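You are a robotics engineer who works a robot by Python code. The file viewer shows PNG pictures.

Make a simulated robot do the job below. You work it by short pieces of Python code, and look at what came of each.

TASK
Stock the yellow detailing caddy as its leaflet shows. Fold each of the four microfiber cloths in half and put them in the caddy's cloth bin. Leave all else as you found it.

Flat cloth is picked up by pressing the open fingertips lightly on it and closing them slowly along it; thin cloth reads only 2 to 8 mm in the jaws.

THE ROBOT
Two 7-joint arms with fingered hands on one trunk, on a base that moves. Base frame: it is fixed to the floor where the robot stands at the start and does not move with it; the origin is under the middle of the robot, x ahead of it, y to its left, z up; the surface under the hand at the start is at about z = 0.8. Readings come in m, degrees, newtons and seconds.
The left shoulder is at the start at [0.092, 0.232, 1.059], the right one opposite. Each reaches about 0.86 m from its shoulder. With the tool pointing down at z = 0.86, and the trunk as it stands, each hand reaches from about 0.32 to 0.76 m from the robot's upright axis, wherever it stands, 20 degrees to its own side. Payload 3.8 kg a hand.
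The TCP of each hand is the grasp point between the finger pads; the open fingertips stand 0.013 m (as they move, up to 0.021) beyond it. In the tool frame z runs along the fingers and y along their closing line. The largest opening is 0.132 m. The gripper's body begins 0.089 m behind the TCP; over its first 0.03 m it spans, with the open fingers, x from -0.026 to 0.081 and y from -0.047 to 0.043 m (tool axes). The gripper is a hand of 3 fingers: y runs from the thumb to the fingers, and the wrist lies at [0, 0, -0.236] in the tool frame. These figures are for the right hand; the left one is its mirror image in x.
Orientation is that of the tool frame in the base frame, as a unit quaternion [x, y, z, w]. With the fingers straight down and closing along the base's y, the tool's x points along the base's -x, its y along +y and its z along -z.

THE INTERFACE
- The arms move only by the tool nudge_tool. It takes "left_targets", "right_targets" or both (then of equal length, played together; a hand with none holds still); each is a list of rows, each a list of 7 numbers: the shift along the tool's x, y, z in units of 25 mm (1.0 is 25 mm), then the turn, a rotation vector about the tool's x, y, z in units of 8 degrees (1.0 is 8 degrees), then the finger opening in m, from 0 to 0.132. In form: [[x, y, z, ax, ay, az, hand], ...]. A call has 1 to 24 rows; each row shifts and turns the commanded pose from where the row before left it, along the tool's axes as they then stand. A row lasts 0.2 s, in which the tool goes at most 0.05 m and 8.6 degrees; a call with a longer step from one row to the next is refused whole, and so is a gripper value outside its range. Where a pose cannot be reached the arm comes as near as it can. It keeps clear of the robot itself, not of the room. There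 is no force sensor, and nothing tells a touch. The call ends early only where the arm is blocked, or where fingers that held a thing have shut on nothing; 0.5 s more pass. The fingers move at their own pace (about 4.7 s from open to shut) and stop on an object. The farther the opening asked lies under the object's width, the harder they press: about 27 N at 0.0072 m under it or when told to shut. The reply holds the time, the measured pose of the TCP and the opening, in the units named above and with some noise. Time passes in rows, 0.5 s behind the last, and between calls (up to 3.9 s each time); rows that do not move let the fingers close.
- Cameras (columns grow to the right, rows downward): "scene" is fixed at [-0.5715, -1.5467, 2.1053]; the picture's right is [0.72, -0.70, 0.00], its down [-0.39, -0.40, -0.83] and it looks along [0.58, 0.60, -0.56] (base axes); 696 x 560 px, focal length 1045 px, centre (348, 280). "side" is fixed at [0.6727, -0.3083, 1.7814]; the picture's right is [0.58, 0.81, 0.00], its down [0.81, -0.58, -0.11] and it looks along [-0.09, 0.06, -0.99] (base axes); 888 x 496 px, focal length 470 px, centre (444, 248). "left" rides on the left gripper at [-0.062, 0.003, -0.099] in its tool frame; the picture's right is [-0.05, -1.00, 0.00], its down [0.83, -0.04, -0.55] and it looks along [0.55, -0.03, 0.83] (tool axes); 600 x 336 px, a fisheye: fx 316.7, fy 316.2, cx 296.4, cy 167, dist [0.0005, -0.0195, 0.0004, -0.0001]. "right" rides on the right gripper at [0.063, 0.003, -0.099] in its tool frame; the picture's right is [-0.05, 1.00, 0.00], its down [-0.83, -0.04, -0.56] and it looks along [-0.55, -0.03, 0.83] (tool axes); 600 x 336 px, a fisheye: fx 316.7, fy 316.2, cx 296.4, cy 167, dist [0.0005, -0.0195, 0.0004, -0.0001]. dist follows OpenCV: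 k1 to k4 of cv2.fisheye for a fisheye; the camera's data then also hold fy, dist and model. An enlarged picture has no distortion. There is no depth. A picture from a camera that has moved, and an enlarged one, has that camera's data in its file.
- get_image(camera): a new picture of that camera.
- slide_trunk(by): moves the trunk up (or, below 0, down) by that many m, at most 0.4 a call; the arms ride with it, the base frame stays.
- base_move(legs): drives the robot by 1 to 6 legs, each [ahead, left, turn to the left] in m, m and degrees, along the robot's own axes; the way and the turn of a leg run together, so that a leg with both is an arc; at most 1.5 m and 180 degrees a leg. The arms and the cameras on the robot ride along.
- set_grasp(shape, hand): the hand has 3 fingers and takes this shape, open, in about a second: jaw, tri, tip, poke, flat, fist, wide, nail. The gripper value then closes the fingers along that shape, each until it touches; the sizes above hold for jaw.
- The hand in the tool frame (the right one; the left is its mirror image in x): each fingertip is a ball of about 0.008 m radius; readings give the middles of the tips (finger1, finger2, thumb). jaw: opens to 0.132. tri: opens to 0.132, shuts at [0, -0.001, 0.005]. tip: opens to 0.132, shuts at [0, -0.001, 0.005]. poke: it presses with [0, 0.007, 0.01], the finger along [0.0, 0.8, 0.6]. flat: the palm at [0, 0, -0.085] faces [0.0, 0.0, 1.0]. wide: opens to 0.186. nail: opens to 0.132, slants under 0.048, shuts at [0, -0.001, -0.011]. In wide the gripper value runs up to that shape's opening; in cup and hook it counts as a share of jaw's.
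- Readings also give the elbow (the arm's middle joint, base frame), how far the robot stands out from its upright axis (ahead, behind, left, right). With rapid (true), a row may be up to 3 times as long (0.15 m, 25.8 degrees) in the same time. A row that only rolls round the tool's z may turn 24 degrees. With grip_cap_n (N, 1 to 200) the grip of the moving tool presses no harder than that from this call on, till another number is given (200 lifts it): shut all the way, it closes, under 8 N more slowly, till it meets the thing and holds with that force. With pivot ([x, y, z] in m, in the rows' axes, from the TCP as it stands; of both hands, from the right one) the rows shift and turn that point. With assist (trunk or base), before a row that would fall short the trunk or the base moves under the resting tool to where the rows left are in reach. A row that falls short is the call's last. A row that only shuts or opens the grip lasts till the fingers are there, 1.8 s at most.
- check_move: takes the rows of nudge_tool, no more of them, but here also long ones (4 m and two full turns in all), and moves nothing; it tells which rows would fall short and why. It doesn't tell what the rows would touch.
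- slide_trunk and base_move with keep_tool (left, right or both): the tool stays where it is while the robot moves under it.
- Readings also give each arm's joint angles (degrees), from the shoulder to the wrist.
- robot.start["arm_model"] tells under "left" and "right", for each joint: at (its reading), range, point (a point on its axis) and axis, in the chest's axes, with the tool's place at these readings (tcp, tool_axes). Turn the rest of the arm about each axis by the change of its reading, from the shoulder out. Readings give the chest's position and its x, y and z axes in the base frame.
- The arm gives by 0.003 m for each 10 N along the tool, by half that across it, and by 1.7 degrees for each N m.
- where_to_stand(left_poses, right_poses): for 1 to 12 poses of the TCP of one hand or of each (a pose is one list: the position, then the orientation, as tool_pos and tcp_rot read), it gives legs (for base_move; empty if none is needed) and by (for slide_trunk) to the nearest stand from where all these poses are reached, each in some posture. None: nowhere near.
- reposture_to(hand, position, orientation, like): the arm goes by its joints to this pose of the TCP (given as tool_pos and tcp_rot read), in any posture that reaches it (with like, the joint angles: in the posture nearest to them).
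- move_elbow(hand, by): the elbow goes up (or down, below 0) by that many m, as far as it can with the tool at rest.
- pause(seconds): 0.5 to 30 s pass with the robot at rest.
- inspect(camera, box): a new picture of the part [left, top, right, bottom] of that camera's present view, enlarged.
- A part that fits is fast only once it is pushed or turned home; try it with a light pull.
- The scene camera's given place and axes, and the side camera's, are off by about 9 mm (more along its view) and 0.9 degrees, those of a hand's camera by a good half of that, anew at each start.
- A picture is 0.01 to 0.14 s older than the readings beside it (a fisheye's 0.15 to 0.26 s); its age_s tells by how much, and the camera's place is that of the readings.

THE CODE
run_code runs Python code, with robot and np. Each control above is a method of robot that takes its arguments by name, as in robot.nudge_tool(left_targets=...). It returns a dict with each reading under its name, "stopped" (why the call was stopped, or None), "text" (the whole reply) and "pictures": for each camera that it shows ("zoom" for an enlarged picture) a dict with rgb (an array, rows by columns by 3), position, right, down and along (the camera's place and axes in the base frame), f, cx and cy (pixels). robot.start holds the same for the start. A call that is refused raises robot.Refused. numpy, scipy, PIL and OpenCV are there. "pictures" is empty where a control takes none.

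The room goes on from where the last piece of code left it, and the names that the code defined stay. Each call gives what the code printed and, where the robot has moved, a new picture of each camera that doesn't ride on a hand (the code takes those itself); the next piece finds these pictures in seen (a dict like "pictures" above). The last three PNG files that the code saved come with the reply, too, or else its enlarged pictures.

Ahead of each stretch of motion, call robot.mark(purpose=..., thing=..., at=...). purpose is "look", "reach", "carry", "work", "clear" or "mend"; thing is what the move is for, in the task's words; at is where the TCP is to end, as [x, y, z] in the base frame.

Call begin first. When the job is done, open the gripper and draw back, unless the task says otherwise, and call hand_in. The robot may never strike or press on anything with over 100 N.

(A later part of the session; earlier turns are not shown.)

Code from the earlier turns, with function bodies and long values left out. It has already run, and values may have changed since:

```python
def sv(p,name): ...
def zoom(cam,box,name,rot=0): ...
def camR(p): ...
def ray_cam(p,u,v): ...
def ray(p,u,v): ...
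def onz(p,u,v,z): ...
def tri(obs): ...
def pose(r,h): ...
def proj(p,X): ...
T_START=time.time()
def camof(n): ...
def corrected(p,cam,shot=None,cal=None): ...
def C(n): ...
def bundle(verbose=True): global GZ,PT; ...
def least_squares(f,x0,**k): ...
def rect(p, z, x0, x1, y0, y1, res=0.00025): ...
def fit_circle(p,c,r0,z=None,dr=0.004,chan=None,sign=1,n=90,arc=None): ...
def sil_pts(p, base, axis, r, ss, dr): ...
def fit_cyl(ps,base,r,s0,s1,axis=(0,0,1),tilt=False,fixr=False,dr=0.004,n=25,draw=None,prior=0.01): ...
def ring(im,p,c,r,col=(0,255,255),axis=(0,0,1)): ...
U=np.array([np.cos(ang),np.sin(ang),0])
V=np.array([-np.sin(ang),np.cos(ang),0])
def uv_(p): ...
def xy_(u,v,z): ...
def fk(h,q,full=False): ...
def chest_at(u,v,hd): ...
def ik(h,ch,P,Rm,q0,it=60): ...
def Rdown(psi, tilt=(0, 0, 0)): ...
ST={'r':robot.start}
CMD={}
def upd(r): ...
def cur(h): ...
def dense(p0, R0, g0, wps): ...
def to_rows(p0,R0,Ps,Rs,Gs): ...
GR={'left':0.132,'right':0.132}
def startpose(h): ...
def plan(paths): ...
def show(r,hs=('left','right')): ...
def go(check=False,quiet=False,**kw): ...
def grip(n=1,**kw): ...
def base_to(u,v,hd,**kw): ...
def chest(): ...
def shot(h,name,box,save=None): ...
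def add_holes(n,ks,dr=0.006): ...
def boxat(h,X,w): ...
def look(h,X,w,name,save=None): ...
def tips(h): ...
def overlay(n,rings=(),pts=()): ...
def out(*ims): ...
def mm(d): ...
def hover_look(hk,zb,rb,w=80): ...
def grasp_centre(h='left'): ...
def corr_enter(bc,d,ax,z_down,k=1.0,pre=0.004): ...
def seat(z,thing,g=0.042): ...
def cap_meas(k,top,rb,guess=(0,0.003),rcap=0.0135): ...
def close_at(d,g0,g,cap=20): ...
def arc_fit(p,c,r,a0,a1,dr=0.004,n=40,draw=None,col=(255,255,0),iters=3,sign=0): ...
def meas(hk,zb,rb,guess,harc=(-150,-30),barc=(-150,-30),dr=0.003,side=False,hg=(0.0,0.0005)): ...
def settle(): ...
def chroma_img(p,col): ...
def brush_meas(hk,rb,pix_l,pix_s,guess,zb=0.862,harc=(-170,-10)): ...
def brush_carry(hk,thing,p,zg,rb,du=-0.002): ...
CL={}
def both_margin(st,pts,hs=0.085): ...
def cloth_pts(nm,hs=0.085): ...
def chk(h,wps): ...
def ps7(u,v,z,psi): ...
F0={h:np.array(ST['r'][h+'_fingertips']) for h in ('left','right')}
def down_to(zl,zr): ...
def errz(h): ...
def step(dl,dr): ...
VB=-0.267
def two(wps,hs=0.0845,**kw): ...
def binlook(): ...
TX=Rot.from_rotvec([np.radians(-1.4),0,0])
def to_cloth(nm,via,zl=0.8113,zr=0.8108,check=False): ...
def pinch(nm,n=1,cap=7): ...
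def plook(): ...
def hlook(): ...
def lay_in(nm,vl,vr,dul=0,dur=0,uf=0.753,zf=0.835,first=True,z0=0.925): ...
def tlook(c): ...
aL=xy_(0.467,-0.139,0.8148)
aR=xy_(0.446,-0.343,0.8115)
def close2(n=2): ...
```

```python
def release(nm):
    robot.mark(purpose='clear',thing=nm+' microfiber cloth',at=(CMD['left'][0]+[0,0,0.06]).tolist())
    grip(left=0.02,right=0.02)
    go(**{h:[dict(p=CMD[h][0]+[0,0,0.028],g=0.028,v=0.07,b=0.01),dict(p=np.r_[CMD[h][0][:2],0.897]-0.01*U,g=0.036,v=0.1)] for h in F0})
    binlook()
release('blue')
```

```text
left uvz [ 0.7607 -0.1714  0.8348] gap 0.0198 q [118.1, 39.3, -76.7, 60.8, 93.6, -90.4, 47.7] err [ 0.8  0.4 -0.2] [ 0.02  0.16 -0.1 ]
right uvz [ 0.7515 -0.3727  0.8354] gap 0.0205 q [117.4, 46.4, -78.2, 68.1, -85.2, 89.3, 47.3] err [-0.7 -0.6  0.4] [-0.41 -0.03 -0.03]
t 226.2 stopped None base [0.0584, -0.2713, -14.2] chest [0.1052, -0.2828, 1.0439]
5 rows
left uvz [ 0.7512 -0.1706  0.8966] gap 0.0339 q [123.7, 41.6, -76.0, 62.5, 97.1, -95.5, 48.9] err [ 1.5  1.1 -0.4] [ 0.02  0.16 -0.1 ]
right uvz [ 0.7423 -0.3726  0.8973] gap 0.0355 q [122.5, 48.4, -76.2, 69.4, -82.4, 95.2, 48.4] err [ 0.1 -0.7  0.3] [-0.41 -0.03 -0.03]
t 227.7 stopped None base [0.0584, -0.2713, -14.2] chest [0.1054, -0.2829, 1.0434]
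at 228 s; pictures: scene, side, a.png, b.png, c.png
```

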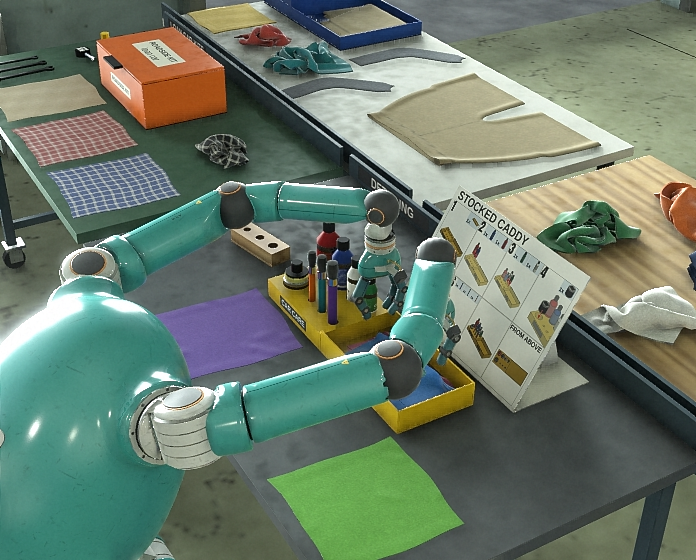

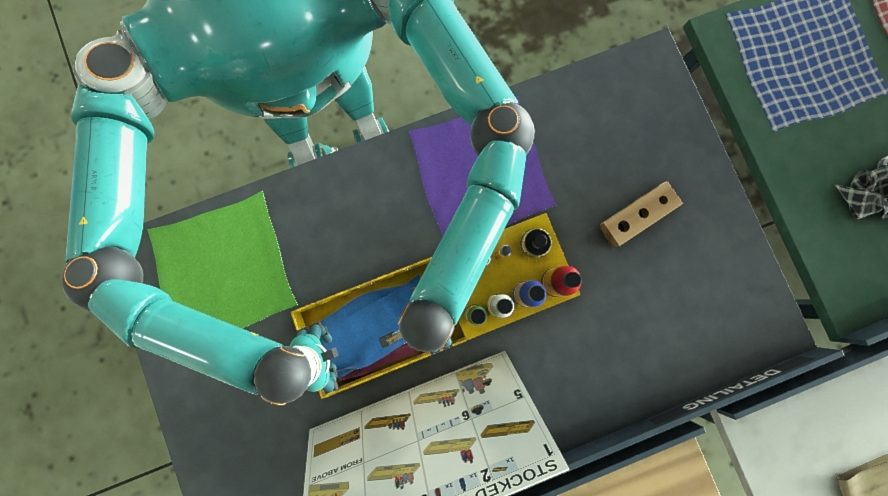

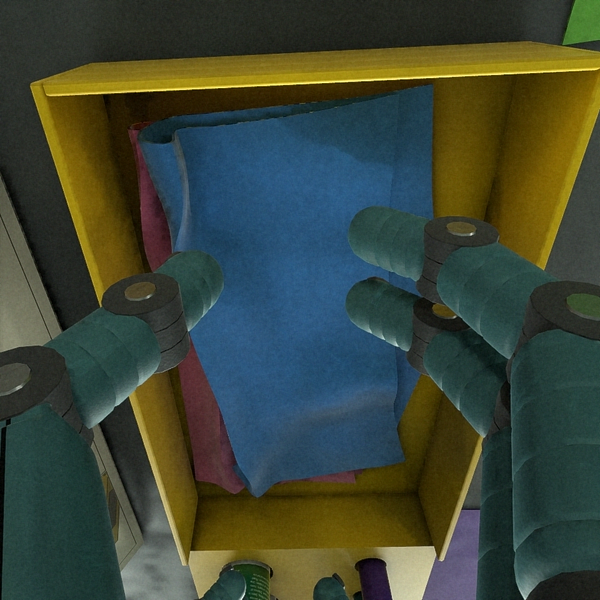

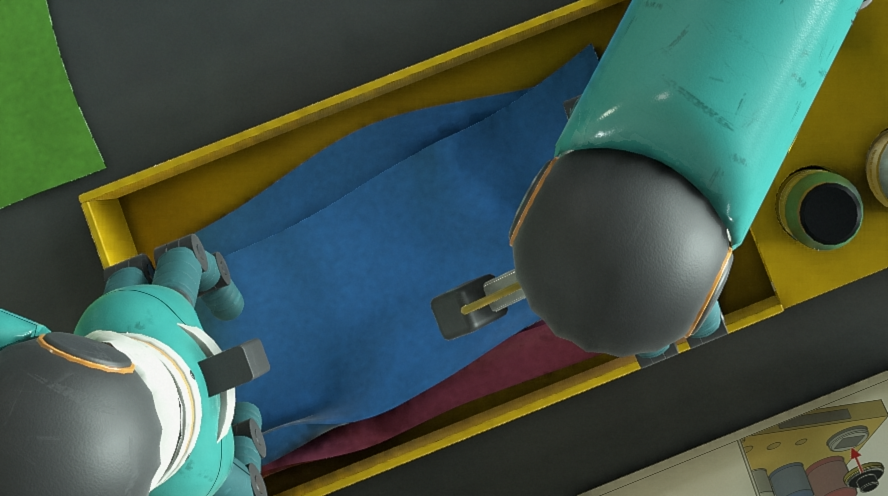

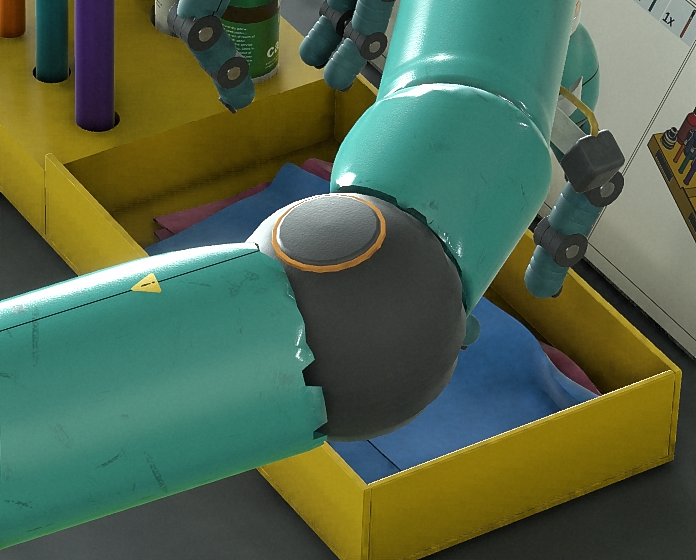

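```python
def to_cloth(nm,via,zl=0.8113,zr=0.8108,hs=0.097,g=0.038,check=False):
    a,b,ps=cloth_pts(nm,hs); L=[];R=[]
    for (u,vl,vr,z,bl) in via:
        L.append(dict(p=xy_(u,vl,z),b=bl,v=0.2)); R.append(dict(p=xy_(u,vr,z),b=bl,v=0.2))
    for P,c,zz,o in [(L,a,zl,0),(R,b,zr,180)]:
        P+=[dict(p=xy_(*c,0.87),R=Rdown(o+ps)*TX,g=g,b=0.035,v=0.2),dict(p=xy_(*c,zz+0.008),v=0.1),dict(p=xy_(*c,zz),v=0.022)]
    r=go(check=True,left=L,right=R)
    if 'every row' in r['text'] and not check:
        robot.mark(purpose='reach',thing=nm+' microfiber cloth',at=xy_(*a,zl).tolist())
        go(left=L,right=R)
    return a,b,ps
a,b,ps=to_cloth('green',[(0.66,-0.21,-0.41,0.9,0.04)])
look('right',xy_(*b,0.8),168,'ra'); look('side',xy_(0.73,VB,0.82),62,'da'); look('scene',xy_(0.73,VB,0.82),68,'sa')
out(overlay('ra'),overlay('da'),overlay('sa'))
```

```text
16 rows: every row is in reach
left fingertips at the last pose, as now bent (base frame): [[0.405, -0.564, 0.807], [0.412, -0.541, 0.807], [0.357, -0.538, 0.807]]
right fingertips at the last pose, as now bent (base frame): [[0.299, -0.736, 0.808], [0.305, -0.713, 0.808], [0.353, -0.739, 0.807]]
16 rows
left uvz [ 0.5022 -0.4376  0.8137] gap 0.0355 q [127.1, 10.4, -80.4, 82.6, 94.0, -84.7, 97.3] err [ 0.8 -0.5  2.4] [-0.02  0.18  0.16]
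right uvz [ 0.493  -0.6318  0.8131] gap 0.0378 q [98.8, 112.4, -78.1, 129.3, -81.2, 74.1, 42.4] err [-0.7 -0.6  2.3] [-0.19  0.1  -0.09]
t 231.3 stopped None base [0.0583, -0.2713, -14.2] chest [0.1049, -0.2825, 1.0441]
at 231 s; pictures: scene, side, a.png, b.png, c.png
```

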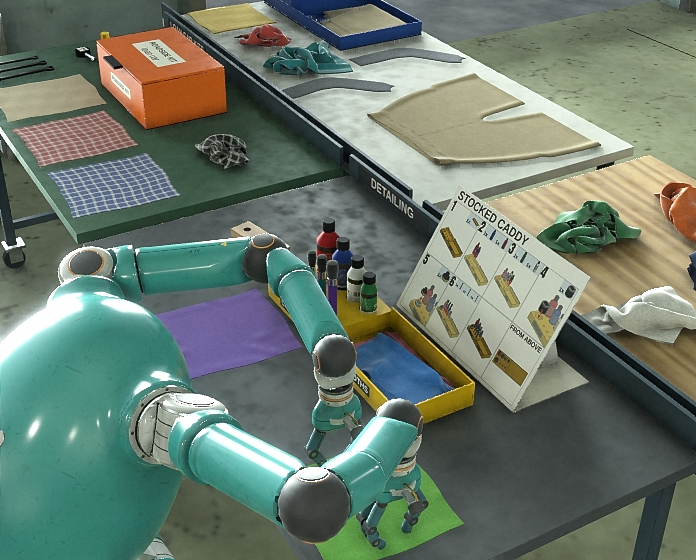

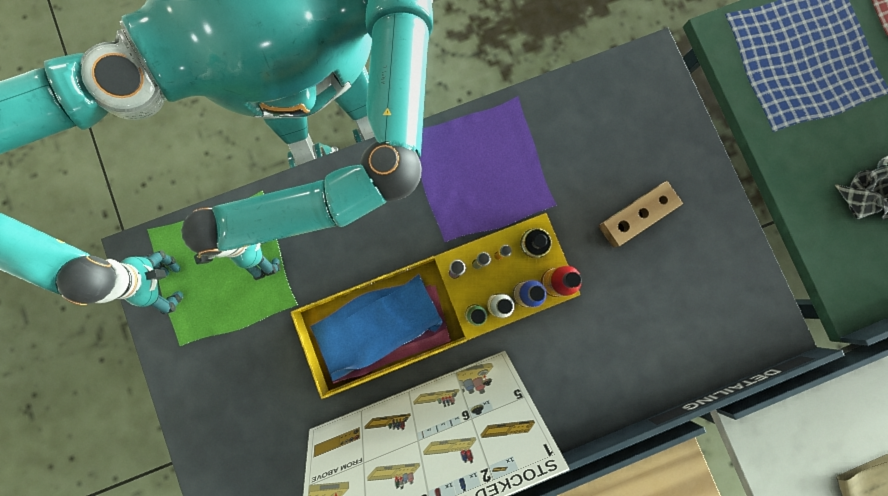

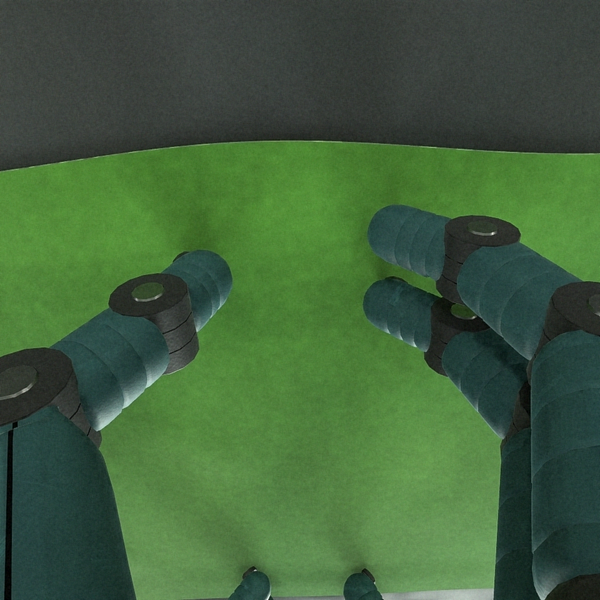

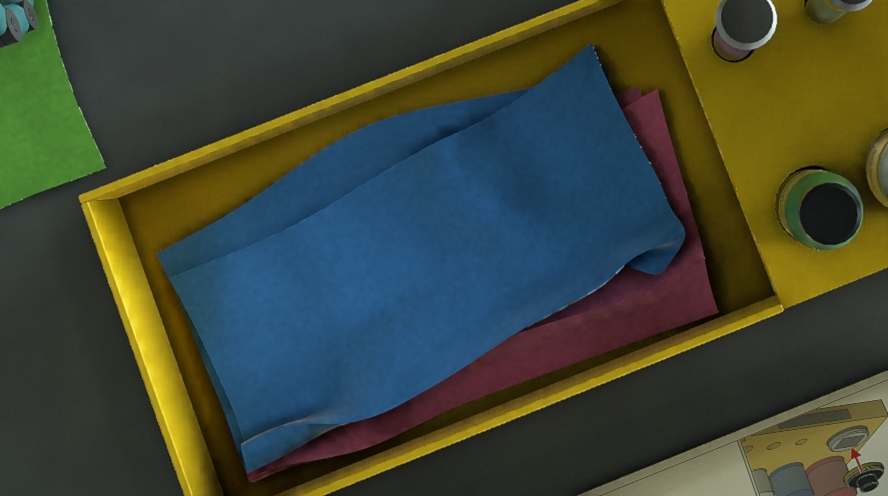

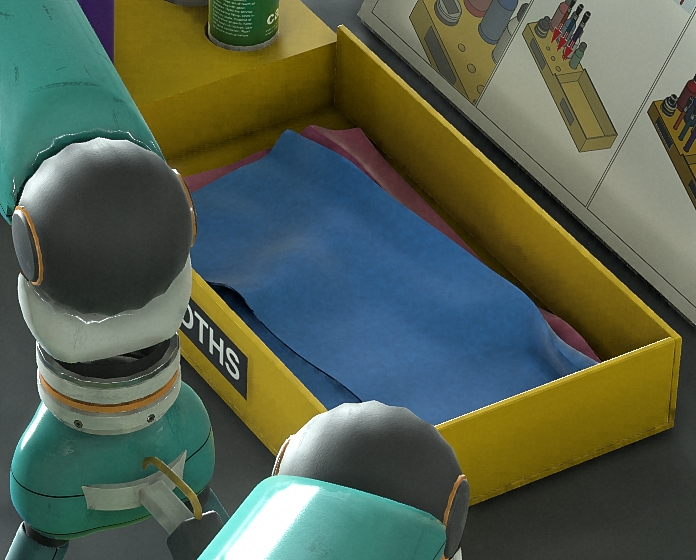

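```python
def slow_pinch(nm,target=0.0015):
    robot.mark(purpose='work',thing=nm+' microfiber cloth',at=CMD['left'][0].tolist())
    rows={}
    for h in F0:
        dz=float(np.clip(target-errz(h),-0.002,0.002))
        rows[h]=[[0,0,dz/0.025,0,0,0,GR[h]],[0,0,0,0,0,0,0.0]]
        CMD[h]=(CMD[h][0]+CMD[h][1].apply([0,0,dz]),CMD[h][1]); GR[h]=0.0
    r=upd(robot.nudge_tool(left_targets=rows['left'],right_targets=rows['right'],grip_cap_n=7)); show(r)
    if r['stopped']: [CMD.__setitem__(h,cur(h)) for h in F0]
    plook()
slow_pinch('green')
```

```text
left uvz [ 0.5028 -0.4375  0.8145] gap 0.0 q [127.3, 10.4, -80.4, 82.7, 94.0, -84.8, 97.4] err [ 1.5 -0.6  2.3] [-0.05  0.02  0.16]
right uvz [ 0.4929 -0.632   0.8124] gap 0.0048 q [98.7, 112.4, -78.2, 129.3, -81.2, 74.1, 42.3] err [-0.9 -0.7  0.8] [-0.09  0.17 -0.09]
t 234.0 stopped None base [0.0584, -0.2713, -14.1] chest [0.1051, -0.2827, 1.044]
left [[-0.0116, 0.001, 0.0046], [0.0124, 0.0068, 0.0066], [0.0003, -0.0066, 0.0055]]
right [[0.0124, -0.0024, 0.0036], [-0.012, -0.0019, 0.0031], [-0.0001, -0.0136, 0.0021]]
at 234 s; pictures: scene, side, a.png, b.png, c.png
```

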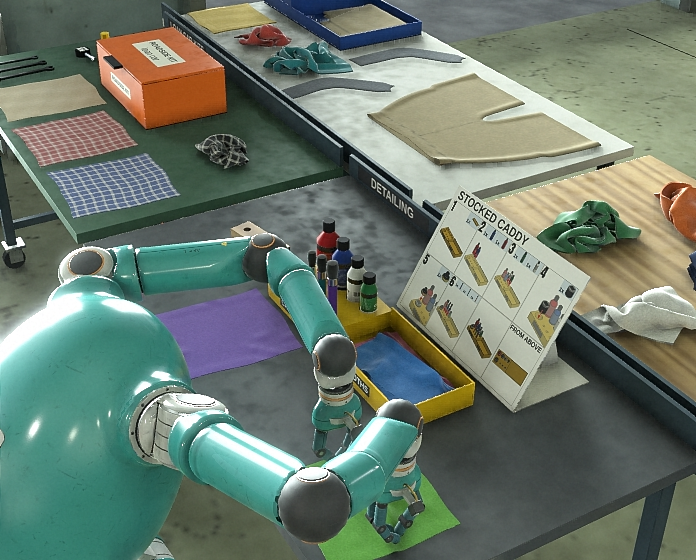

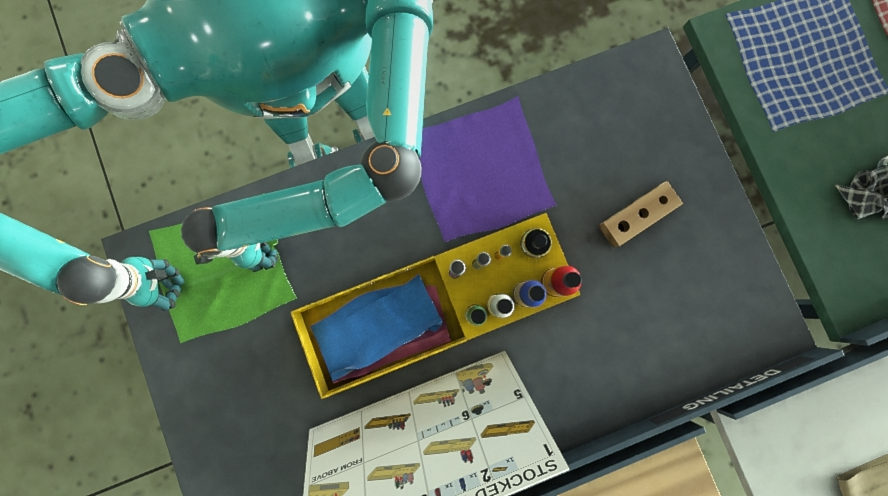

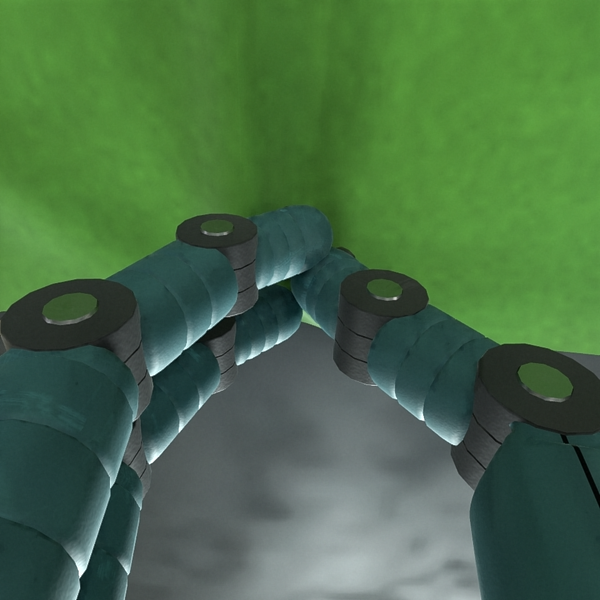

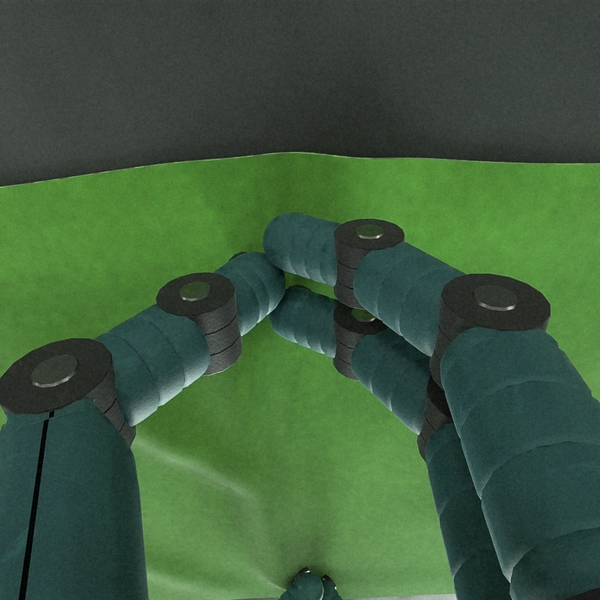

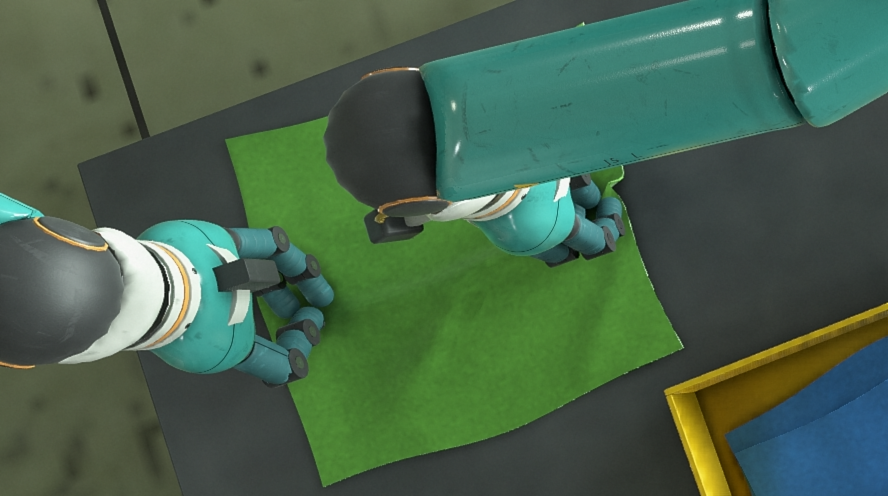

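```python
robot.mark(purpose='mend',thing='green microfiber cloth',at=(CMD['left'][0]+[0,0,0.012]).tolist())
go(**{h:[dict(p=CMD[h][0]+[0,0,0.012],g=0.003,v=0.05),dict(p=CMD[h][0]+[0,0,0.015],g=0.062)] for h in F0})
c=(CMD['left'][0]+CMD['right'][0])/2
look('right',CMD['right'][0]-[0,0,0.03],168,'ra'); look('left',CMD['left'][0]-[0,0,0.03],168,'la'); look('side',c-[0,0,0.03],80,'da')
out(overlay('la'),overlay('ra'),overlay('da'))
```

```text
13 rows
left uvz [ 0.5027 -0.4372  0.8285] gap 0.0608 q [128.2, 10.8, -79.2, 82.7, 95.0, -86.0, 97.3] err [ 1.4 -0.3  1.3] [-0.12  0.11  0.15]
right uvz [ 0.4926 -0.6321  0.8281] gap 0.0614 q [99.9, 113.3, -76.4, 129.3, -79.1, 76.4, 41.8] err [-1.2 -0.8  1.5] [-0.19  0.1  -0.09]
t 239.2 stopped None base [0.0584, -0.2713, -14.2] chest [0.1052, -0.2828, 1.044]
at 239 s; pictures: scene, side, a.png, b.png, c.png
```

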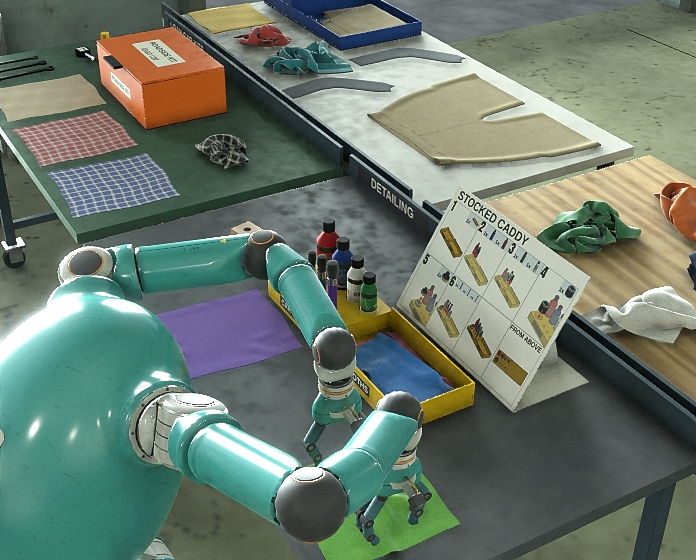

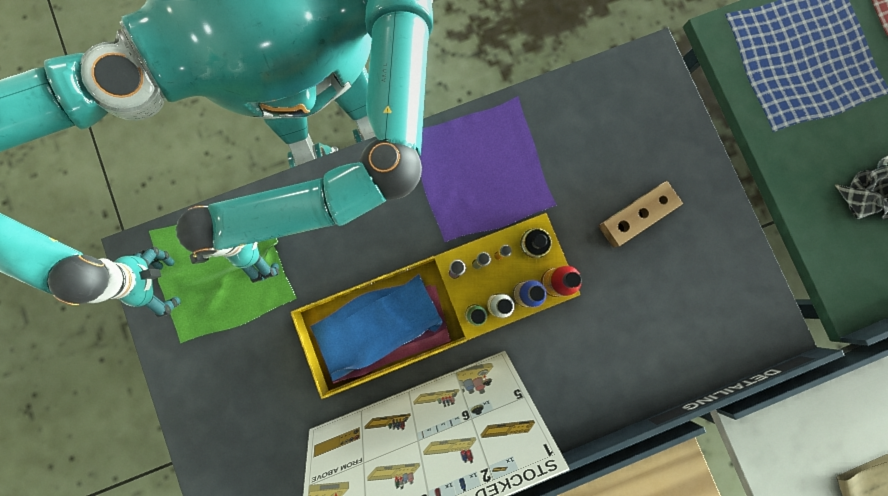

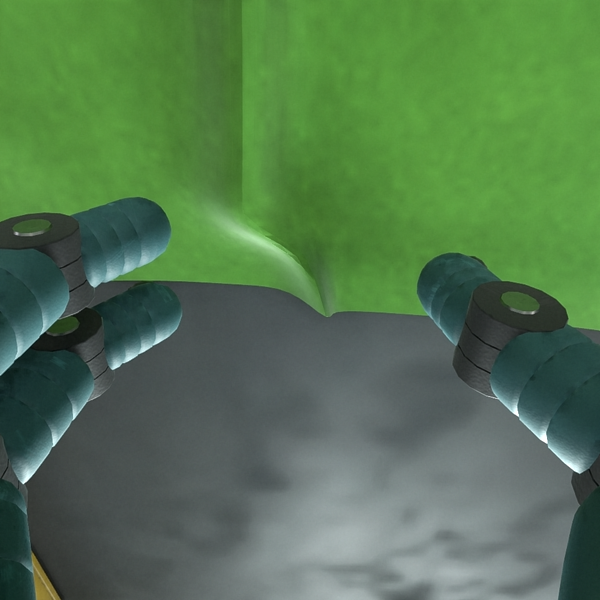

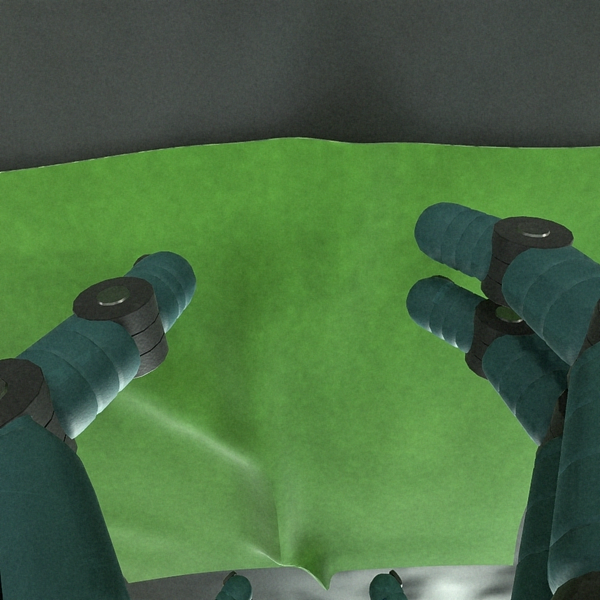

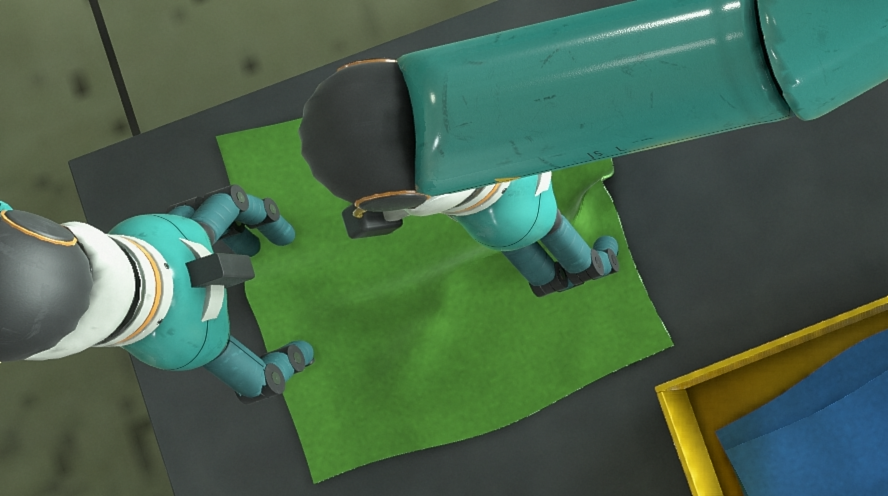

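```python
cn={s:uv_(onz(C('da'),*px,0.802))[:2] for s,px in {'NR':(216,137),'FR':(315,483),'FL':(674,344)}.items()}; cn['NL']=uv_(onz(C('ra'),514,563,0.802))[:2]
print(cn,CL['green']); print('ridge L',uv_(onz(C('la'),328,316,0.81)),'edge',uv_(onz(C('la'),200,284,0.802)),uv_(onz(C('la'),400,313,0.802)),'ridge R',uv_(onz(C('ra'),297,138,0.804)))
a=np.array([0.500,-0.446]); b=np.array([0.4925,-0.630]); ps=-2.2
for h in F0: CMD[h]=cur(h)
go(left=[dict(p=xy_(*a,0.819),R=Rdown(ps)*TX,v=0.06),dict(p=xy_(*a,0.8118),v=0.022)],right=[dict(p=xy_(*b,0.819),R=Rdown(180+ps)*TX,v=0.06),dict(p=xy_(*b,0.8112),v=0.022)])
slow_pinch('green',target=0.0018)
```

```text
{'NR': array([ 0.3712, -0.6513]), 'FR': array([ 0.6131, -0.6612]), 'FL': array([ 0.6143, -0.4128]), 'NL': array([ 0.3822, -0.4057])} {'NL': array([ 0.3769, -0.4032]), 'NR': array([ 0.3667, -0.6525]), 'FL': array([ 0.6279, -0.4167]), 'FR': array([ 0.6182, -0.6644])}
ridge L [ 0.4925 -0.4154  0.81  ] edge [ 0.5328 -0.4208  0.802 ] [ 0.4688 -0.4115  0.802 ] ridge R [ 0.4909 -0.6641  0.804 ]
4 rows
left uvz [ 0.5    -0.4457  0.8126] gap 0.0608 q [127.1, 8.8, -80.1, 80.9, 93.7, -85.0, 97.2] err [0.1 0.3 0.8] [-0.12  0.11  0.06]
right uvz [ 0.4929 -0.6297  0.8129] gap 0.0614 q [98.1, 112.2, -77.4, 129.6, -81.4, 74.0, 43.0] err [0.5 0.2 1.7] [-0.21 -0.06 -0.19]
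t 240.3 stopped None base [0.0583, -0.2713, -14.2] chest [0.1048, -0.2826, 1.0441]
left uvz [ 0.4991 -0.4456  0.8118] gap 0.023 q [127.0, 8.8, -80.1, 80.9, 93.7, -84.9, 97.3] err [-0.8  0.6  1. ] [-0.    0.34  0.06]
right uvz [ 0.4922 -0.6296  0.8117] gap 0.0234 q [97.9, 112.3, -77.4, 129.7, -81.3, 73.7, 42.4] err [-0.2  0.5  0.6] [-0.11  0.01  0.22]
t 244.0 stopped None base [0.0583, -0.2713, -14.2] chest [0.1048, -0.2826, 1.044]
left [[-0.0113, 0.0021, 0.004], [0.0124, 0.0036, 0.0028], [-0.0002, -0.0304, 0.0038]]
right [[0.0116, 0.0132, 0.0028], [-0.0114, 0.0021, 0.0032], [-0.0003, -0.0247, 0.0017]]
at 244 s; pictures: scene, side, a.png, b.png, c.png
```

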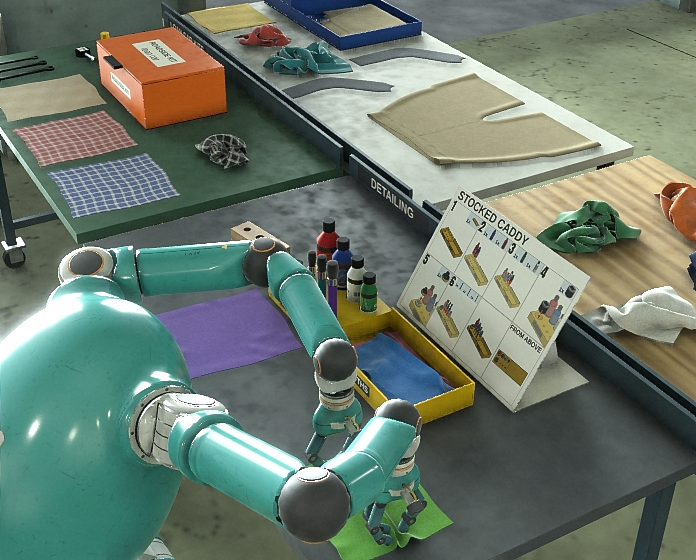

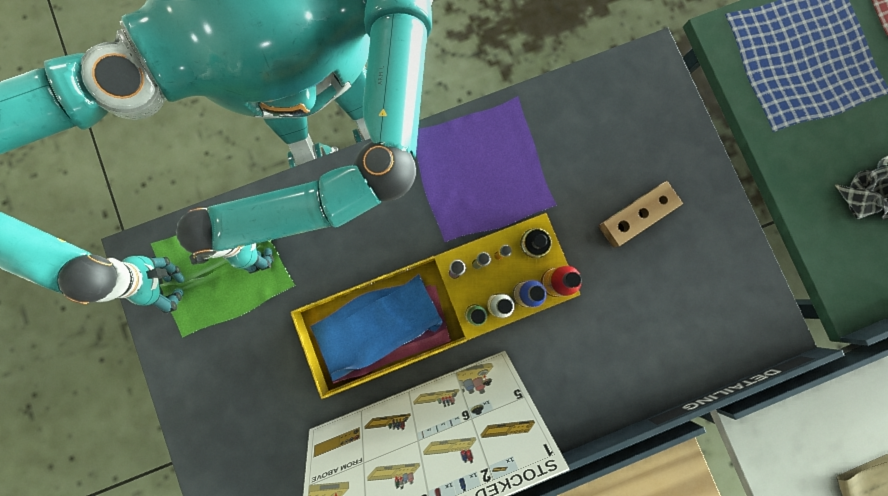

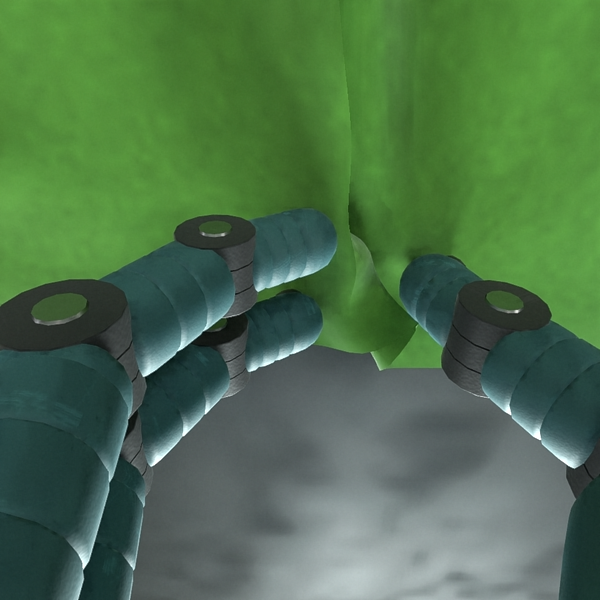

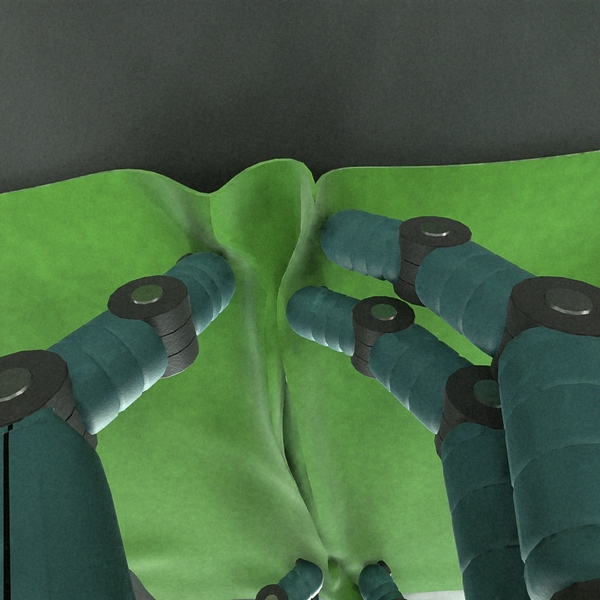

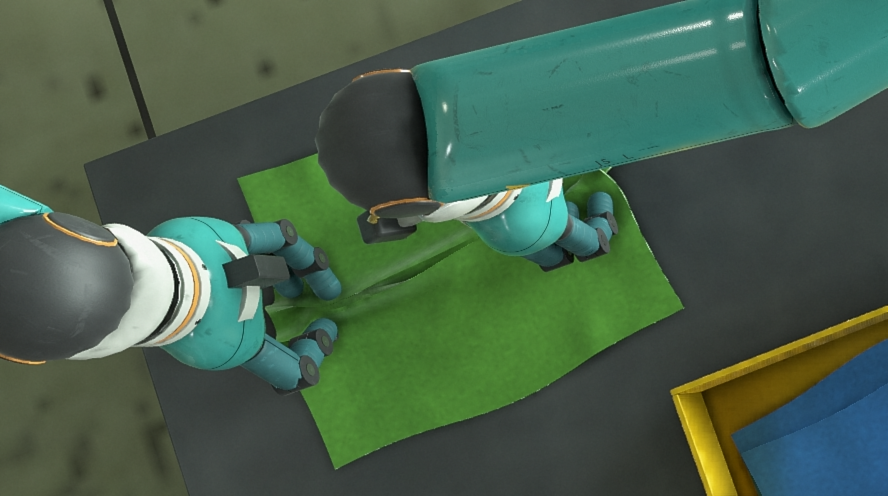

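```python
def finish_pinch(cap=14,dz=0.0):
    r=grip(left=0.0,right=0.0,grip_cap_n=cap)
    if r['stopped']: [CMD.__setitem__(h,cur(h)) for h in F0]
    plook()
finish_pinch()
```

```text
left uvz [ 0.4998 -0.4456  0.8119] gap 0.0112 q [127.0, 8.8, -80.2, 80.9, 93.6, -84.9, 97.3] err [-0.1  0.5  1.1] [-0.19  0.2   0.22]
right uvz [ 0.4915 -0.6294  0.812 ] gap 0.0125 q [98.0, 112.3, -77.4, 129.7, -81.2, 73.8, 42.3] err [-0.8  0.8  0.9] [ 0.05 -0.02  0.22]
t 244.8 stopped None base [0.0584, -0.2713, -14.2] chest [0.1047, -0.2825, 1.044]
left [[-0.012, -0.0032, 0.0028], [0.012, -0.0032, 0.0017], [0.0004, -0.0214, 0.0023]]
right [[0.0125, 0.0042, 0.002], [-0.0118, -0.0019, 0.0033], [0.0002, -0.0183, 0.0019]]
at 245 s; pictures: scene, side, a.png, b.png, c.png
```

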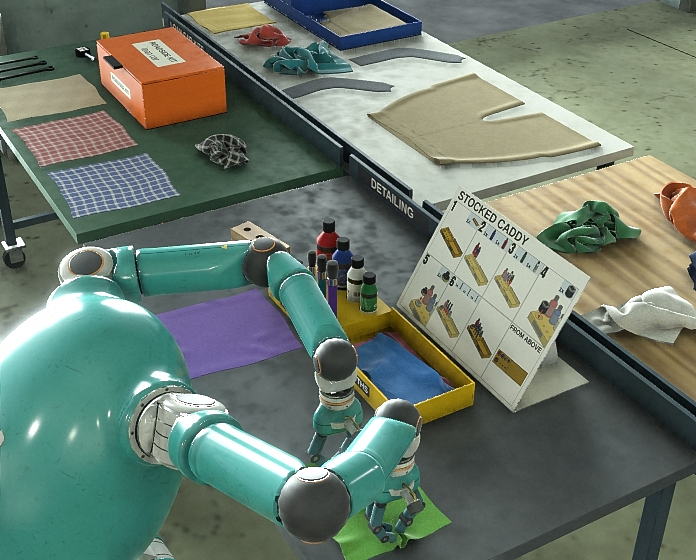

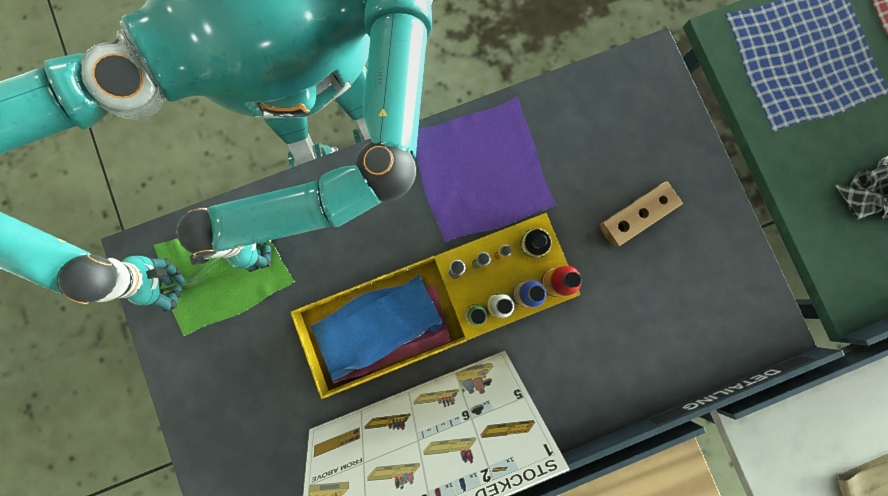

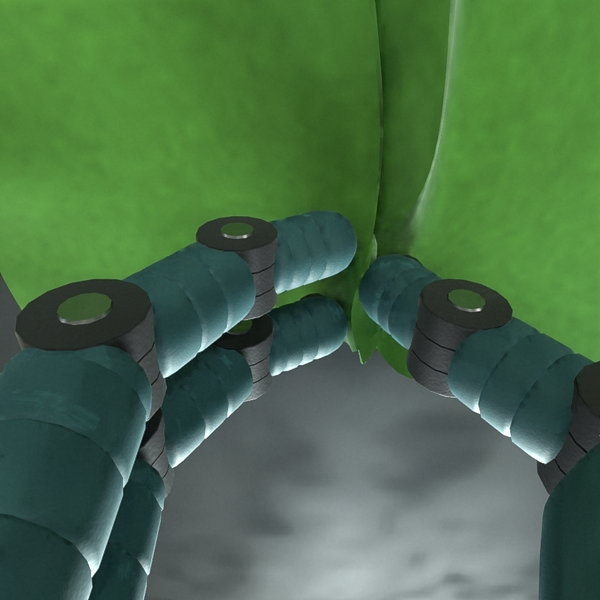

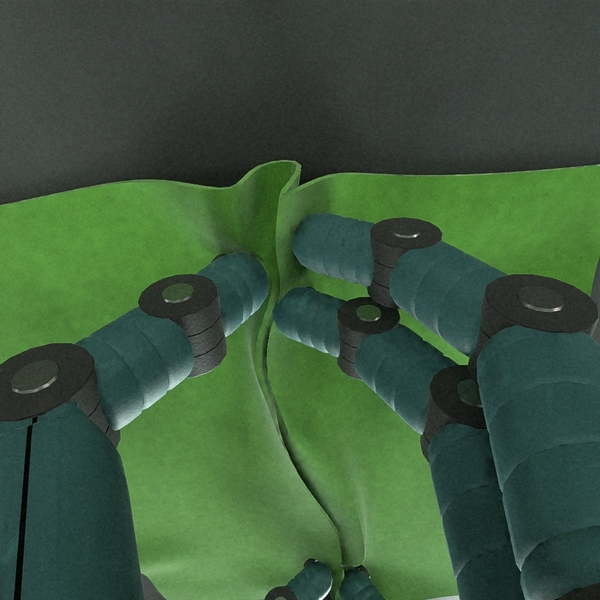

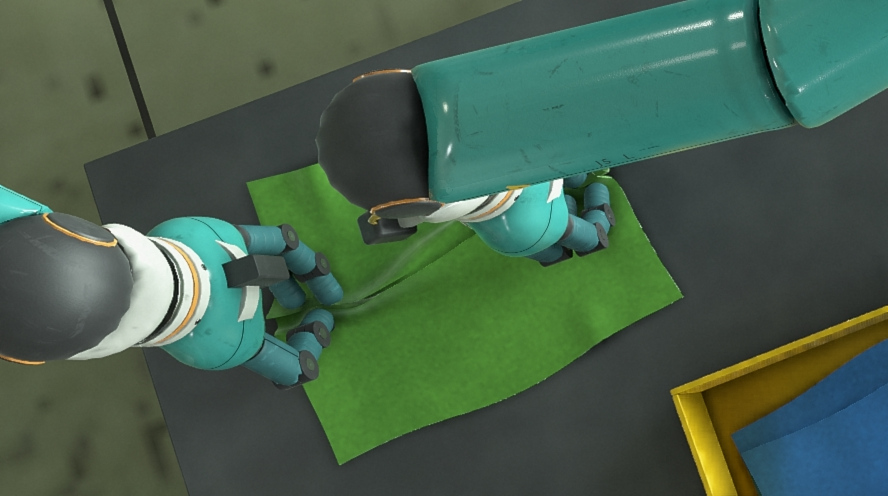

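```python
import time
print(time.time()-T_START)
print(CL)
for h in F0: print(h, uv_(cur(h)[0]) if isinstance(cur(h),tuple) else cur(h))
```

```text
4304.605942726135
{'pink': {'NL': array([0.3779, 0.4576]), 'NR': array([0.3759, 0.2092]), 'FL': array([0.6272, 0.4526]), 'FR': array([0.6261, 0.2068])}, 'purple': {'NL': array([0.3826, 0.1752]), 'NR': array([ 0.3681, -0.0716]), 'FL': array([0.6325, 0.1592]), 'FR': array([ 0.6182, -0.0888])}, 'blue': {'NR': array([ 0.3743, -0.3562]), 'FR': array([ 0.6252, -0.368 ]), 'FL': array([ 0.6142, -0.1202]), 'NL': array([ 0.4001, -0.1096])}, 'green': {'NL': array([ 0.3769, -0.4032]), 'NR': array([ 0.3667, -0.6525]), 'FL': array([ 0.6279, -0.4167]), 'FR': array([ 0.6182, -0.6644])}}
left [ 0.4998 -0.4456  0.8119]
right [ 0.4915 -0.6294  0.812 ]
at 245 s; pictures: none, as the robot has not moved
```

```python
pl=uv_(CMD['left'][0]); pr=uv_(CMD['right'][0]); print(pl,pr)
L=[dict(p=xy_(pl[0],pl[1],0.86),R=Rdown(0),v=0.07,b=0.02),dict(p=xy_(pl[0]+0.008,pl[1]+0.02,0.95),R=Rdown(0),v=0.12,b=0.05),dict(p=xy_(0.53+0.008,-0.174,0.945),R=Rdown(0),v=0.18)]
R=[dict(p=xy_(pr[0],pr[1],0.86),R=Rdown(180),v=0.07,b=0.02),dict(p=xy_(pr[0]+0.002,pr[1]+0.02,0.95),R=Rdown(180),v=0.12,b=0.05),dict(p=xy_(0.53-0.006,-0.358,0.945),R=Rdown(180),v=0.18)]
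r=go(check=True,left=L,right=R)
if 'every row' in r['text']:
    robot.mark(purpose='carry',thing='green microfiber cloth',at=L[-1]['p'].tolist())
    go(left=L,right=R,grip_cap_n=19)
    hlook()
```

```text
[ 0.5    -0.446   0.8108] [ 0.4925 -0.63    0.8111]
16 rows: every row is in reach
left fingertips at the last pose, as now bent (base frame): [[0.475, -0.309, 0.942], [0.48, -0.286, 0.943], [0.46, -0.293, 0.943]]
right fingertips at the last pose, as now bent (base frame): [[0.416, -0.483, 0.943], [0.428, -0.462, 0.942], [0.441, -0.477, 0.943]]
16 rows
left uvz [ 0.5373 -0.1742  0.9447] gap 0.0067 q [124.7, 58.3, -65.4, 116.0, 108.6, -98.1, 88.5] err [-0.7  0.  -0.3] [-0.07  0.09 -0.1 ]
right uvz [ 0.5244 -0.3572  0.9445] gap 0.0067 q [126.8, 64.9, -68.3, 121.2, -69.1, 95.4, 86.7] err [ 0.6  0.7 -0.5] [-0.18 -0.14 -0.1 ]
t 248.5 stopped None base [0.0583, -0.2713, -14.2] chest [0.1055, -0.283, 1.0427]
left [[-0.0117, -0.0034, 0.0036], [0.012, -0.0039, 0.0043], [-0.0007, -0.0186, 0.0019]]
right [[0.0121, 0.0006, 0.0018], [-0.0121, -0.0025, 0.004], [0.0003, -0.0158, 0.0024]]
at 249 s; pictures: scene, side, a.png, b.png, c.png
```

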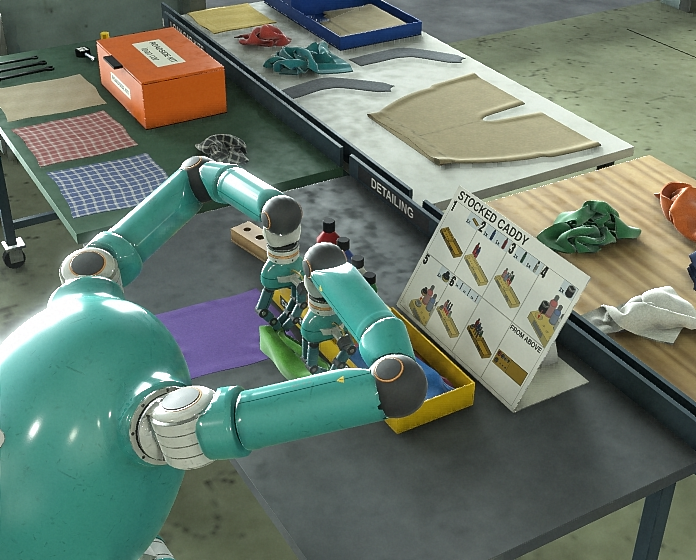

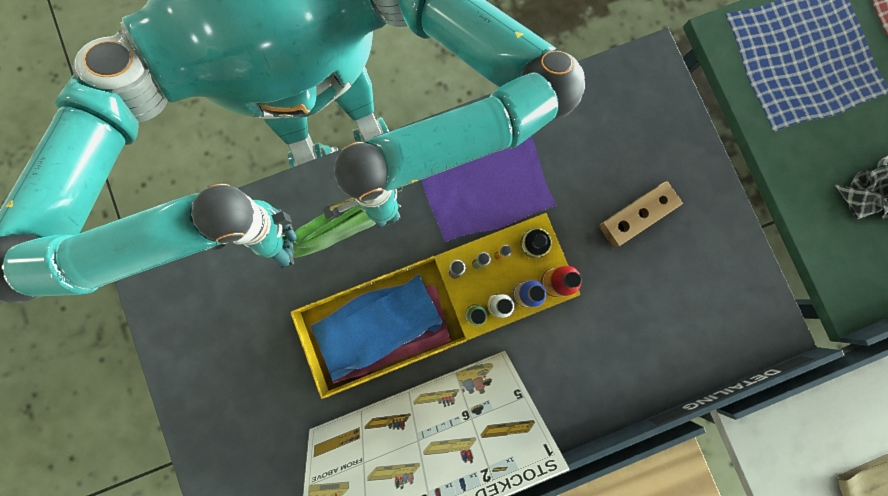

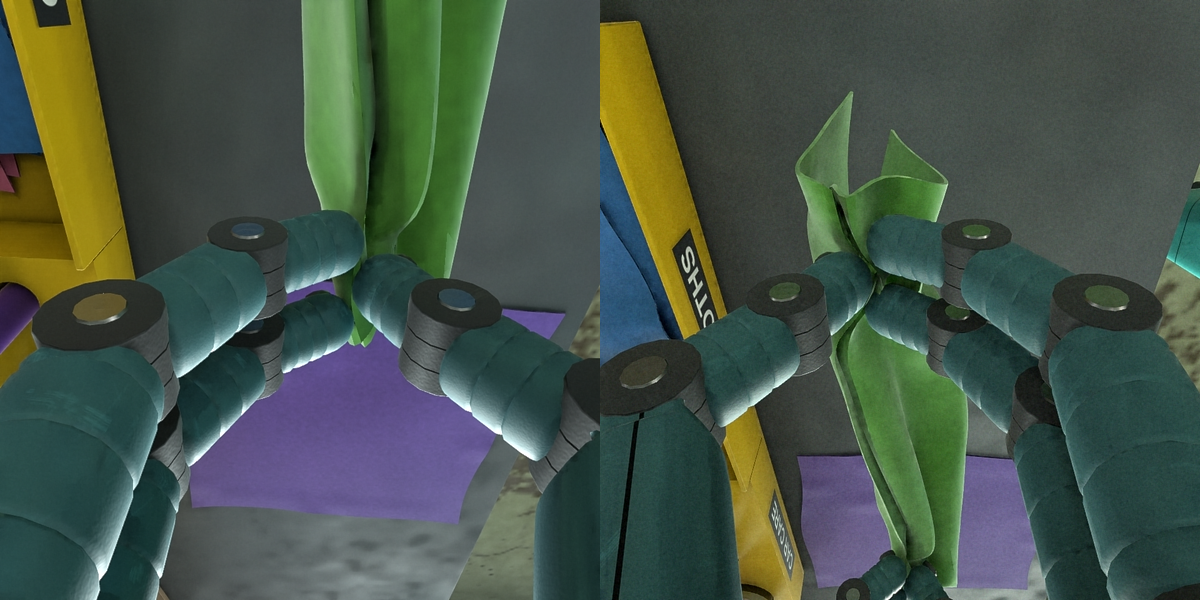

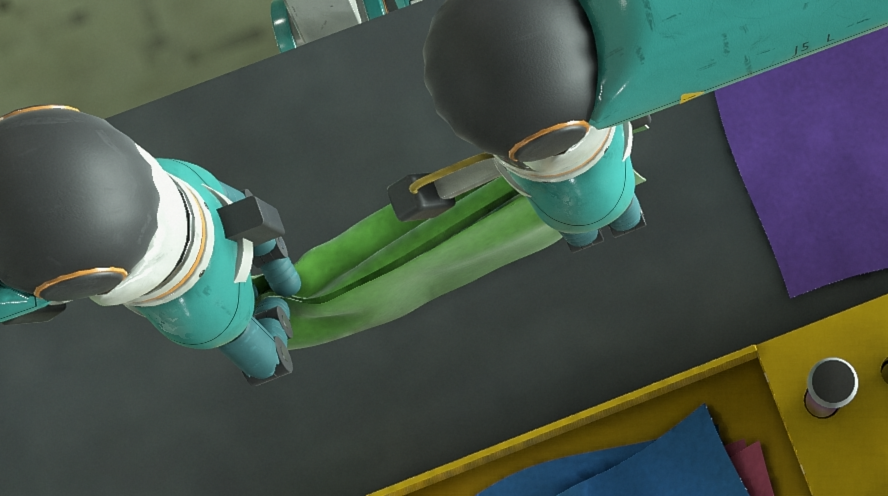

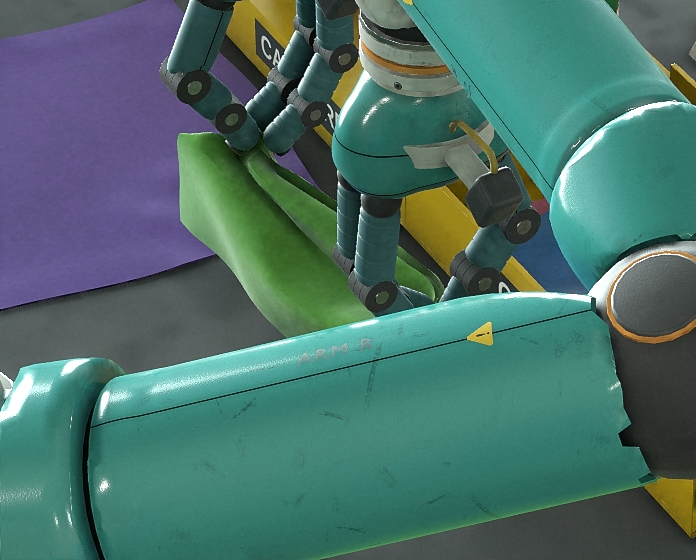

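```python
lay_in('green',-0.174,-0.358,dul=0.008,dur=-0.006,uf=0.755,zf=0.842,z0=0.92)
```

```text
18 rows: every row is in reach
left fingertips at the last pose, as now bent (base frame): [[0.692, -0.363, 0.839], [0.698, -0.339, 0.839], [0.68, -0.347, 0.84]]
right fingertips at the last pose, as now bent (base frame): [[0.639, -0.538, 0.84], [0.646, -0.515, 0.838], [0.657, -0.53, 0.84]]
18 rows
left uvz [ 0.7627 -0.1745  0.8413] gap 0.0067 q [117.4, 38.2, -73.3, 59.2, 91.3, -92.7, 47.2] err [-0.4 -0.4 -0.7] [0.02 0.16 0.06]
right uvz [ 0.7488 -0.357   0.8415] gap 0.0058 q [117.9, 44.8, -77.0, 67.7, -85.5, 90.4, 48.7] err [ 0.1  1.  -0.5] [-0.25 -0.05  0.06]
t 253.3 stopped None base [0.0584, -0.2713, -14.2] chest [0.1056, -0.2831, 1.0434]
[0.529, -0.1071, 1.0628] [0.38, -0.6711, 1.074]
at 253 s; pictures: scene, side, a.png, b.png, c.png
```

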